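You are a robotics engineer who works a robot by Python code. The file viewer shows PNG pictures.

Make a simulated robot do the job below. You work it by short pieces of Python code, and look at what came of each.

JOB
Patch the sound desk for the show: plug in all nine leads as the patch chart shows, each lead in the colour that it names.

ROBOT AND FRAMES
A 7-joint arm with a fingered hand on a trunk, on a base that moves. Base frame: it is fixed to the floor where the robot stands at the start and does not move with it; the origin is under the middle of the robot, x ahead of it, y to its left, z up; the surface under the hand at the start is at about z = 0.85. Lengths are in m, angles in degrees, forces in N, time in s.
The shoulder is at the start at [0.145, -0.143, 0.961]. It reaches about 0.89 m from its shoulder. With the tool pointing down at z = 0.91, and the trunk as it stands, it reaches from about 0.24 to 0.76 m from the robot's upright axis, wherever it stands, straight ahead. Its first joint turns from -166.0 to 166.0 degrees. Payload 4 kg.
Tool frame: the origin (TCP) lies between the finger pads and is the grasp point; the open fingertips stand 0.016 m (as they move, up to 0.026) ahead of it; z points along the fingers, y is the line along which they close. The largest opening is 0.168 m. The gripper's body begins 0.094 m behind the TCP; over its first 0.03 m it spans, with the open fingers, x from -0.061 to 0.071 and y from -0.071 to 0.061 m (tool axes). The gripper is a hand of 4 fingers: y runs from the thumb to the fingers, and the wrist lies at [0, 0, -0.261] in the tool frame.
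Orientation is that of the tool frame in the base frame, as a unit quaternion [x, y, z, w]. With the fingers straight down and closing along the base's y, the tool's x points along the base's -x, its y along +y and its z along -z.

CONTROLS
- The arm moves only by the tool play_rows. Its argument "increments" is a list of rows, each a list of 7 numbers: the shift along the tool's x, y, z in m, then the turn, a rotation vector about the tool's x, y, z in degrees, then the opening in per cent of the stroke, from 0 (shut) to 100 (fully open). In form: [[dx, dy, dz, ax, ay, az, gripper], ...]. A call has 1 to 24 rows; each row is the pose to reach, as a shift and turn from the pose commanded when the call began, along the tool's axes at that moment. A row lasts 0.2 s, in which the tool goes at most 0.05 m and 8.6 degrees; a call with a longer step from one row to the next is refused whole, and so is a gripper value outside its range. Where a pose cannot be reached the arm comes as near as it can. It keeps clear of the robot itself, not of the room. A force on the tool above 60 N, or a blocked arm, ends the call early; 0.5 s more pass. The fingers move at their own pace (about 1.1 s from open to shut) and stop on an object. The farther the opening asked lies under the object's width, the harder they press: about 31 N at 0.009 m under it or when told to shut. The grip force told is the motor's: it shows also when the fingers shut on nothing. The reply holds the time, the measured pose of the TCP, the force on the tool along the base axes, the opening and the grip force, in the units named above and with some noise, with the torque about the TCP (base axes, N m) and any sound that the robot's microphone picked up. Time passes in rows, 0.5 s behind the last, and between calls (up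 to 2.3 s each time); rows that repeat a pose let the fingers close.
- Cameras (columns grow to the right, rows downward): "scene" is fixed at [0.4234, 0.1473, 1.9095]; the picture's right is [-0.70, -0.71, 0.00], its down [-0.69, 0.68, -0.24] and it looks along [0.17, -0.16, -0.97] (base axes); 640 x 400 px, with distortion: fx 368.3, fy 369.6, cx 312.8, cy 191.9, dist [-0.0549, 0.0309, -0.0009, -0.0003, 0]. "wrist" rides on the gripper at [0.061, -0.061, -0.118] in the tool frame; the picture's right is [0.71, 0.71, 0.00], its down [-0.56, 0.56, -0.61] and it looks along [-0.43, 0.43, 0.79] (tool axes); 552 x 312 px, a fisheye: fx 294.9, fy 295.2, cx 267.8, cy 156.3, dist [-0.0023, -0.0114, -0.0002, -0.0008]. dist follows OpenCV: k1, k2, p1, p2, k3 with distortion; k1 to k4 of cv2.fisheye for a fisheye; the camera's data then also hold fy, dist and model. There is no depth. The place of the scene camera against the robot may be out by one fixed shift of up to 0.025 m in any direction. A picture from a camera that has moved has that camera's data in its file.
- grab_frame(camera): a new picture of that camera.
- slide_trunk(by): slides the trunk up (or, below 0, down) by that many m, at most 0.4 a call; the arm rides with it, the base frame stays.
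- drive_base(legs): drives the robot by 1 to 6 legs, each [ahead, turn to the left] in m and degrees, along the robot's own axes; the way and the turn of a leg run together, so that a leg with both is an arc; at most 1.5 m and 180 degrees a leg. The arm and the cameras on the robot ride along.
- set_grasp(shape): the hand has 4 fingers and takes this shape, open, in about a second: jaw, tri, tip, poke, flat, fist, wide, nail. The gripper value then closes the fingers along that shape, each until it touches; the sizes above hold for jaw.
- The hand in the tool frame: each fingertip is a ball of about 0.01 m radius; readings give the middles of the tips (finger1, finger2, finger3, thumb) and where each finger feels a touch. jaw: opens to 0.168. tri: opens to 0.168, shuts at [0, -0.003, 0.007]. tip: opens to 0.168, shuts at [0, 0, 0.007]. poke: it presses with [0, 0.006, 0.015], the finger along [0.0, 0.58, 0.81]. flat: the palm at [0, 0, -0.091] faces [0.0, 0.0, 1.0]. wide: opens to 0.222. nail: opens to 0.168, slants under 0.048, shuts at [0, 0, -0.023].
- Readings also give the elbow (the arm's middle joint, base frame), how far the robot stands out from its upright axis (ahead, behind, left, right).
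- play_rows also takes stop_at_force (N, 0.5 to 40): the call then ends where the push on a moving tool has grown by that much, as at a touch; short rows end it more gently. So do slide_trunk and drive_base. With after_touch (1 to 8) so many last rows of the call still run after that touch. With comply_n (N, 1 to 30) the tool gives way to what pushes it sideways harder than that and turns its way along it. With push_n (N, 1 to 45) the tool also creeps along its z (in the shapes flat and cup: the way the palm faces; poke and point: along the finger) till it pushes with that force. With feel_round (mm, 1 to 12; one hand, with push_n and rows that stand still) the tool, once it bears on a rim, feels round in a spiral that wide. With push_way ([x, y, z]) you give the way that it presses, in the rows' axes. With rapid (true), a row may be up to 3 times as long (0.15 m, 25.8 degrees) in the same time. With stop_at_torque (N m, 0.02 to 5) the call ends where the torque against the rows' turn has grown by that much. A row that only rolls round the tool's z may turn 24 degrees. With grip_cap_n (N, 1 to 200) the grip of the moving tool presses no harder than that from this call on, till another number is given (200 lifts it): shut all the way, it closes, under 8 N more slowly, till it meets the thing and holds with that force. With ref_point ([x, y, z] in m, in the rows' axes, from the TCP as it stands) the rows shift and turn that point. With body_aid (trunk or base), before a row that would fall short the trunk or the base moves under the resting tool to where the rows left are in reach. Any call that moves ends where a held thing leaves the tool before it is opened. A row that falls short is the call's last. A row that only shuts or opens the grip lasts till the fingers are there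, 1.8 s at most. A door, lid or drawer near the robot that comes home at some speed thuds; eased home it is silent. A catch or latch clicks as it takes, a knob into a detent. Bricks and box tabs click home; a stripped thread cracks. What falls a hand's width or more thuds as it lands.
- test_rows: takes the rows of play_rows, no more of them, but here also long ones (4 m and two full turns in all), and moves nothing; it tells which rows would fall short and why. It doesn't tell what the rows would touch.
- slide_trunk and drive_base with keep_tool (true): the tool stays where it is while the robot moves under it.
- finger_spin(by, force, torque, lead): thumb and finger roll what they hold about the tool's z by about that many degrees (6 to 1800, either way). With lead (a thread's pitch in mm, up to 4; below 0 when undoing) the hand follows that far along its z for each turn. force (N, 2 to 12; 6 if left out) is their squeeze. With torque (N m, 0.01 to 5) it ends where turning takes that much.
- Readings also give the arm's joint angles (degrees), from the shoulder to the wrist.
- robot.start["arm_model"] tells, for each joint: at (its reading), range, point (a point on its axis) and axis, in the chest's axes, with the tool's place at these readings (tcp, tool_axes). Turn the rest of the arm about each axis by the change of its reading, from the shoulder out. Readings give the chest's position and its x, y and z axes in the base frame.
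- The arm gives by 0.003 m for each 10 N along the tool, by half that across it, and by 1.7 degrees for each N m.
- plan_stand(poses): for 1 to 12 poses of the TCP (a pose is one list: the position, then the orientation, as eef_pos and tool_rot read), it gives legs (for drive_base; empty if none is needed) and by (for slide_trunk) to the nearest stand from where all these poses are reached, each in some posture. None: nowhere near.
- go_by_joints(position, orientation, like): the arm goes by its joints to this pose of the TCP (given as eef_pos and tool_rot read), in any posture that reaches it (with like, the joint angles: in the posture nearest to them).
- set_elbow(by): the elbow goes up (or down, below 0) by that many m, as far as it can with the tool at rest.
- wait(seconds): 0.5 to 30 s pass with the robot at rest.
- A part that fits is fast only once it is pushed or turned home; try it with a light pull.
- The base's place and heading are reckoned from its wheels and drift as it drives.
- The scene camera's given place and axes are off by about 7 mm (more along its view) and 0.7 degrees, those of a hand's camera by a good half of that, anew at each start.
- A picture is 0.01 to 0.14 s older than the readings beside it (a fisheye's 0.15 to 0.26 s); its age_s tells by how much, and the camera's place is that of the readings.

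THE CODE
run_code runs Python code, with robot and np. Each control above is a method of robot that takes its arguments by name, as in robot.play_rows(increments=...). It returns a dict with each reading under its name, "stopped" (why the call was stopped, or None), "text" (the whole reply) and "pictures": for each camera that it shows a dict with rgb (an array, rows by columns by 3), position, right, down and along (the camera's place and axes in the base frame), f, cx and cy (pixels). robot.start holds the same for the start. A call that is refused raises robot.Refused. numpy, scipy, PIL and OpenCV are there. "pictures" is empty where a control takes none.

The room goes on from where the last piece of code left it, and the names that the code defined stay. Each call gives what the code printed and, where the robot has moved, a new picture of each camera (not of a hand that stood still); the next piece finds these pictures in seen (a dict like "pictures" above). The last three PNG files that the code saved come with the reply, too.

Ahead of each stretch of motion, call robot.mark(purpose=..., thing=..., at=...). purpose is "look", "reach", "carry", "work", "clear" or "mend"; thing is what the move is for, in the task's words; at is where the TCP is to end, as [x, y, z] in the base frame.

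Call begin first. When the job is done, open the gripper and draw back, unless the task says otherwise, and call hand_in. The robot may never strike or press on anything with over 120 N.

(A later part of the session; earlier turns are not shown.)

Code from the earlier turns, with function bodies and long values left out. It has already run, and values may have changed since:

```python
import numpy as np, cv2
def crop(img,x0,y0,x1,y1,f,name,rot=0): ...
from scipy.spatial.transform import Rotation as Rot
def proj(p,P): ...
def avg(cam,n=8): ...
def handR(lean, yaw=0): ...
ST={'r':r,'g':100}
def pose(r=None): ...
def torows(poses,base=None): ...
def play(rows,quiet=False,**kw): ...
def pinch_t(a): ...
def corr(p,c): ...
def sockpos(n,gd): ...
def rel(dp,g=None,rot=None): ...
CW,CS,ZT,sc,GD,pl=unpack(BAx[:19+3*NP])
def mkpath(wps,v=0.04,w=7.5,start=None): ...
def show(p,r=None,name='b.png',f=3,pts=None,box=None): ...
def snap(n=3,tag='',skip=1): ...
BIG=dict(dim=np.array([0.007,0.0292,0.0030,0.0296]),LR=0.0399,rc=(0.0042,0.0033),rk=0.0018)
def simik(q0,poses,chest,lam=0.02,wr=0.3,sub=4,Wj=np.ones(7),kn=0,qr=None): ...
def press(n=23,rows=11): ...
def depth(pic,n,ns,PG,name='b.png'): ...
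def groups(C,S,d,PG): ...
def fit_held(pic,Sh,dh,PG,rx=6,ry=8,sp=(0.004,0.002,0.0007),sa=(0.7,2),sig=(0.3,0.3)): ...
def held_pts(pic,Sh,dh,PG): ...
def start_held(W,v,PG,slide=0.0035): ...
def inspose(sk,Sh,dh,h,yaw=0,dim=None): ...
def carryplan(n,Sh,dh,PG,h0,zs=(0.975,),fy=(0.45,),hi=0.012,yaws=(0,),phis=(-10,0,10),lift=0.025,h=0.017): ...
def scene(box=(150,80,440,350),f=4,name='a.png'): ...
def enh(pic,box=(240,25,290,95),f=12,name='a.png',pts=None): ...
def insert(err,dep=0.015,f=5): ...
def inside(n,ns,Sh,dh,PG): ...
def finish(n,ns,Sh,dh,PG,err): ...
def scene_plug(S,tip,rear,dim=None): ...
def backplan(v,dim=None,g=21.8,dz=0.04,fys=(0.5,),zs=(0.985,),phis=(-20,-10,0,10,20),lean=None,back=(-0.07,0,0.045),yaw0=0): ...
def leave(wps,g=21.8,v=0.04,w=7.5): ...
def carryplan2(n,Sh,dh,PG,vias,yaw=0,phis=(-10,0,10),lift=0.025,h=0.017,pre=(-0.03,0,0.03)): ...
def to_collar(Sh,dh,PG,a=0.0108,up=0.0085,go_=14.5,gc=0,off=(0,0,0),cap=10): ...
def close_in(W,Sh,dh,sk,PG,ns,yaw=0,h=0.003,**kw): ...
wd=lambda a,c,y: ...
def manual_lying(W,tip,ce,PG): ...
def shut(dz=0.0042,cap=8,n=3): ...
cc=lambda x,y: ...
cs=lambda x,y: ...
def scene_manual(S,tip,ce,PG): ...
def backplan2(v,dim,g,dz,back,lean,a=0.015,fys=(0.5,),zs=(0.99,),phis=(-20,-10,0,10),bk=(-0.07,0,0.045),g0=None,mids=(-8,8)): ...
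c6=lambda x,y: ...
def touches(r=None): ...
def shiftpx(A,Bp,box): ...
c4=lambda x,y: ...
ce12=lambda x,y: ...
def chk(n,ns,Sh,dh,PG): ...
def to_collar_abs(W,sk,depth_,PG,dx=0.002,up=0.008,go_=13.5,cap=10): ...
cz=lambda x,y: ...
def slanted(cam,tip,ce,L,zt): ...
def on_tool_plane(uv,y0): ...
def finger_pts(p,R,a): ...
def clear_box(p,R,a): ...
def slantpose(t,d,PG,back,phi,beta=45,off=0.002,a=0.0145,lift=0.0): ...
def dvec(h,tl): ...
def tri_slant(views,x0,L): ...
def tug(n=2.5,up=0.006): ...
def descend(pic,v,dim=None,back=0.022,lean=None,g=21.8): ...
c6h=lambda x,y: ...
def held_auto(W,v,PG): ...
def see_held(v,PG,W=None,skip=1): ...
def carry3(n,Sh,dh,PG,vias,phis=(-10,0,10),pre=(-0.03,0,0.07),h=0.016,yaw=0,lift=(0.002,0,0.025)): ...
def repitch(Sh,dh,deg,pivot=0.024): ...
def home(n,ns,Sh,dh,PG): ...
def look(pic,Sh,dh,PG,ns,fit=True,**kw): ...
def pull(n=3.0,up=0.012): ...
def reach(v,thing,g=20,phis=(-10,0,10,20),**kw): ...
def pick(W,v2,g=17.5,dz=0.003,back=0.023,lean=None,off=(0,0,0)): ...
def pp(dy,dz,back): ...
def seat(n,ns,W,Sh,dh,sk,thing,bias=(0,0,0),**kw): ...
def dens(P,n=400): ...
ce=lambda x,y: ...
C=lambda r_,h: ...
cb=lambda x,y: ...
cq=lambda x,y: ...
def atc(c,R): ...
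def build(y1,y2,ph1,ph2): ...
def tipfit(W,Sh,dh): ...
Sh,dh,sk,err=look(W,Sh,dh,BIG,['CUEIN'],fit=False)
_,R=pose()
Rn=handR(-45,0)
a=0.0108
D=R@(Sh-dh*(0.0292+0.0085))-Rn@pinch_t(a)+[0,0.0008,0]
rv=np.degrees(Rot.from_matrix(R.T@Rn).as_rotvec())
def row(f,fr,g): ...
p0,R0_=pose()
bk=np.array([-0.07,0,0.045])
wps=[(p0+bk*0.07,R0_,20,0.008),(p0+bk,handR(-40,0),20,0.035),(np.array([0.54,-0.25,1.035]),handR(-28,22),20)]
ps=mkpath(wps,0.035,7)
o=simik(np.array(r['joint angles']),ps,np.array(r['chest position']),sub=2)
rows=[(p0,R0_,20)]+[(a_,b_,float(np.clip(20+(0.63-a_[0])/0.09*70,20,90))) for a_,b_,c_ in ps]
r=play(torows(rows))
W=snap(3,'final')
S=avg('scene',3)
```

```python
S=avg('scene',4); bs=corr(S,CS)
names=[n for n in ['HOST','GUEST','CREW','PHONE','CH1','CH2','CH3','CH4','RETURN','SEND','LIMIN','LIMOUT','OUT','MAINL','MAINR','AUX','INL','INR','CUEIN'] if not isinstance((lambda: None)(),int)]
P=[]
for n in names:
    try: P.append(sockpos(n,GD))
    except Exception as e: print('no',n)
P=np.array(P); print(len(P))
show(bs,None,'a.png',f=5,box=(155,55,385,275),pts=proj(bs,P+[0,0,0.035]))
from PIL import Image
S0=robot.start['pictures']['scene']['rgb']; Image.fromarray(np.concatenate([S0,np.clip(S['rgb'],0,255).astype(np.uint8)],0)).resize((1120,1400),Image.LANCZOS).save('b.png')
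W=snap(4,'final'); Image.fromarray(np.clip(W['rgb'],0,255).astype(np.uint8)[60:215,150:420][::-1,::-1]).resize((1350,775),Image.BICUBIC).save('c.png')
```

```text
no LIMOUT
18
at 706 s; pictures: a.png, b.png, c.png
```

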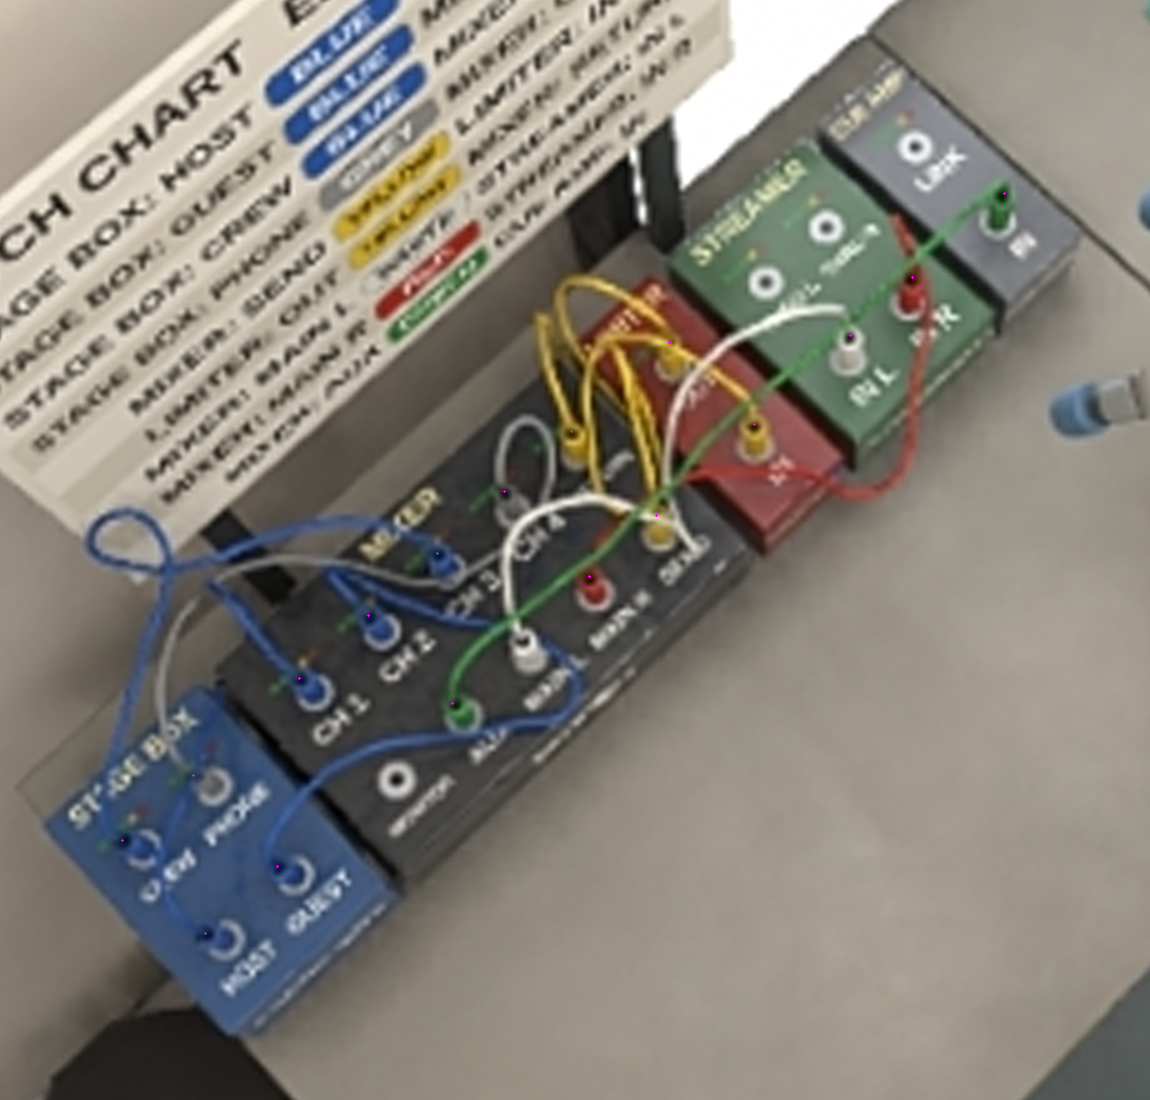

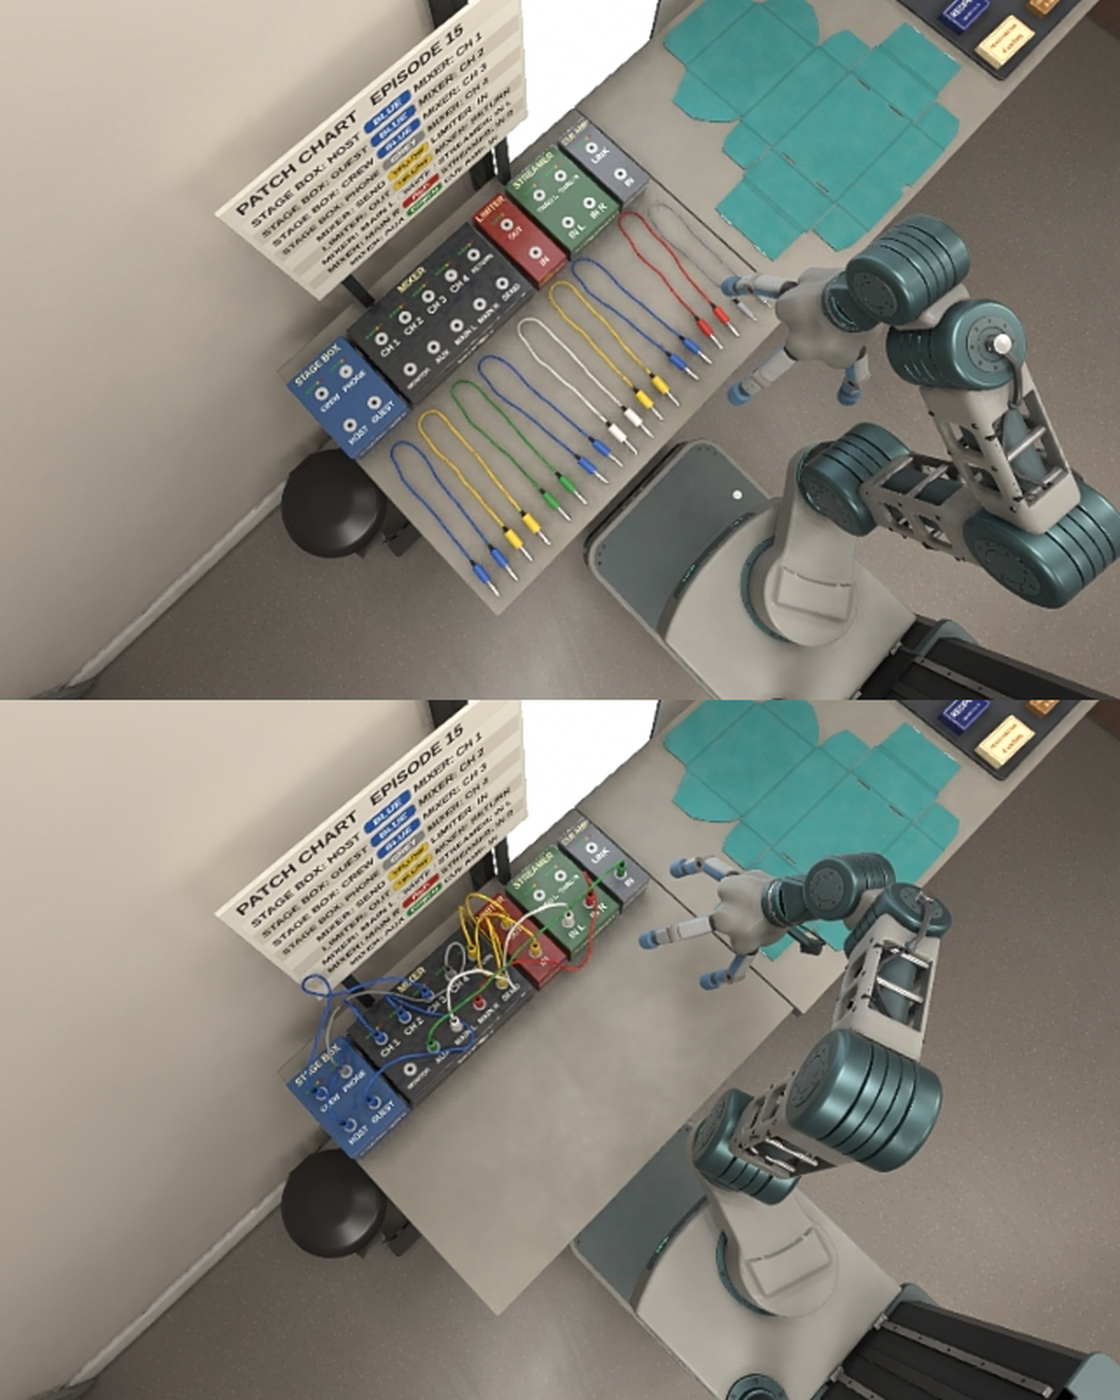

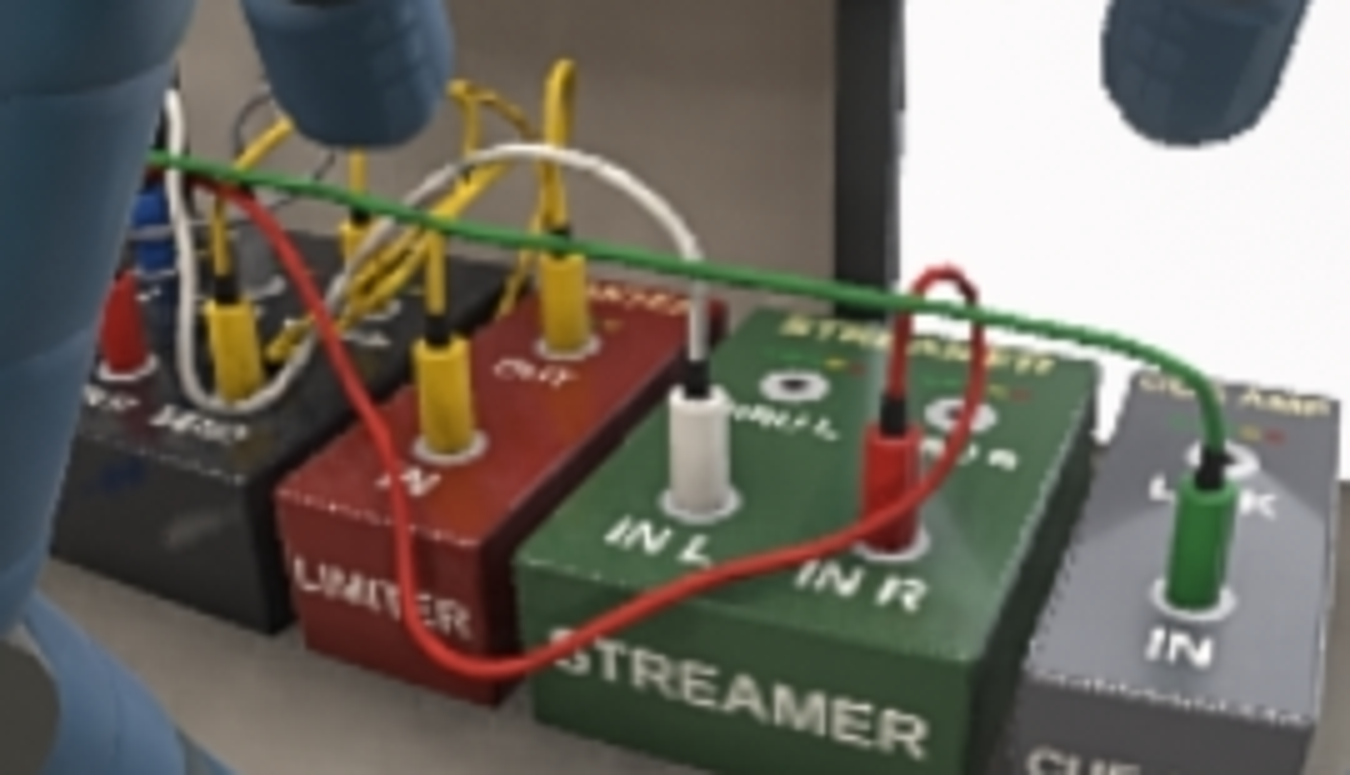

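Request:
hand_in()

```text
Handed in.
```

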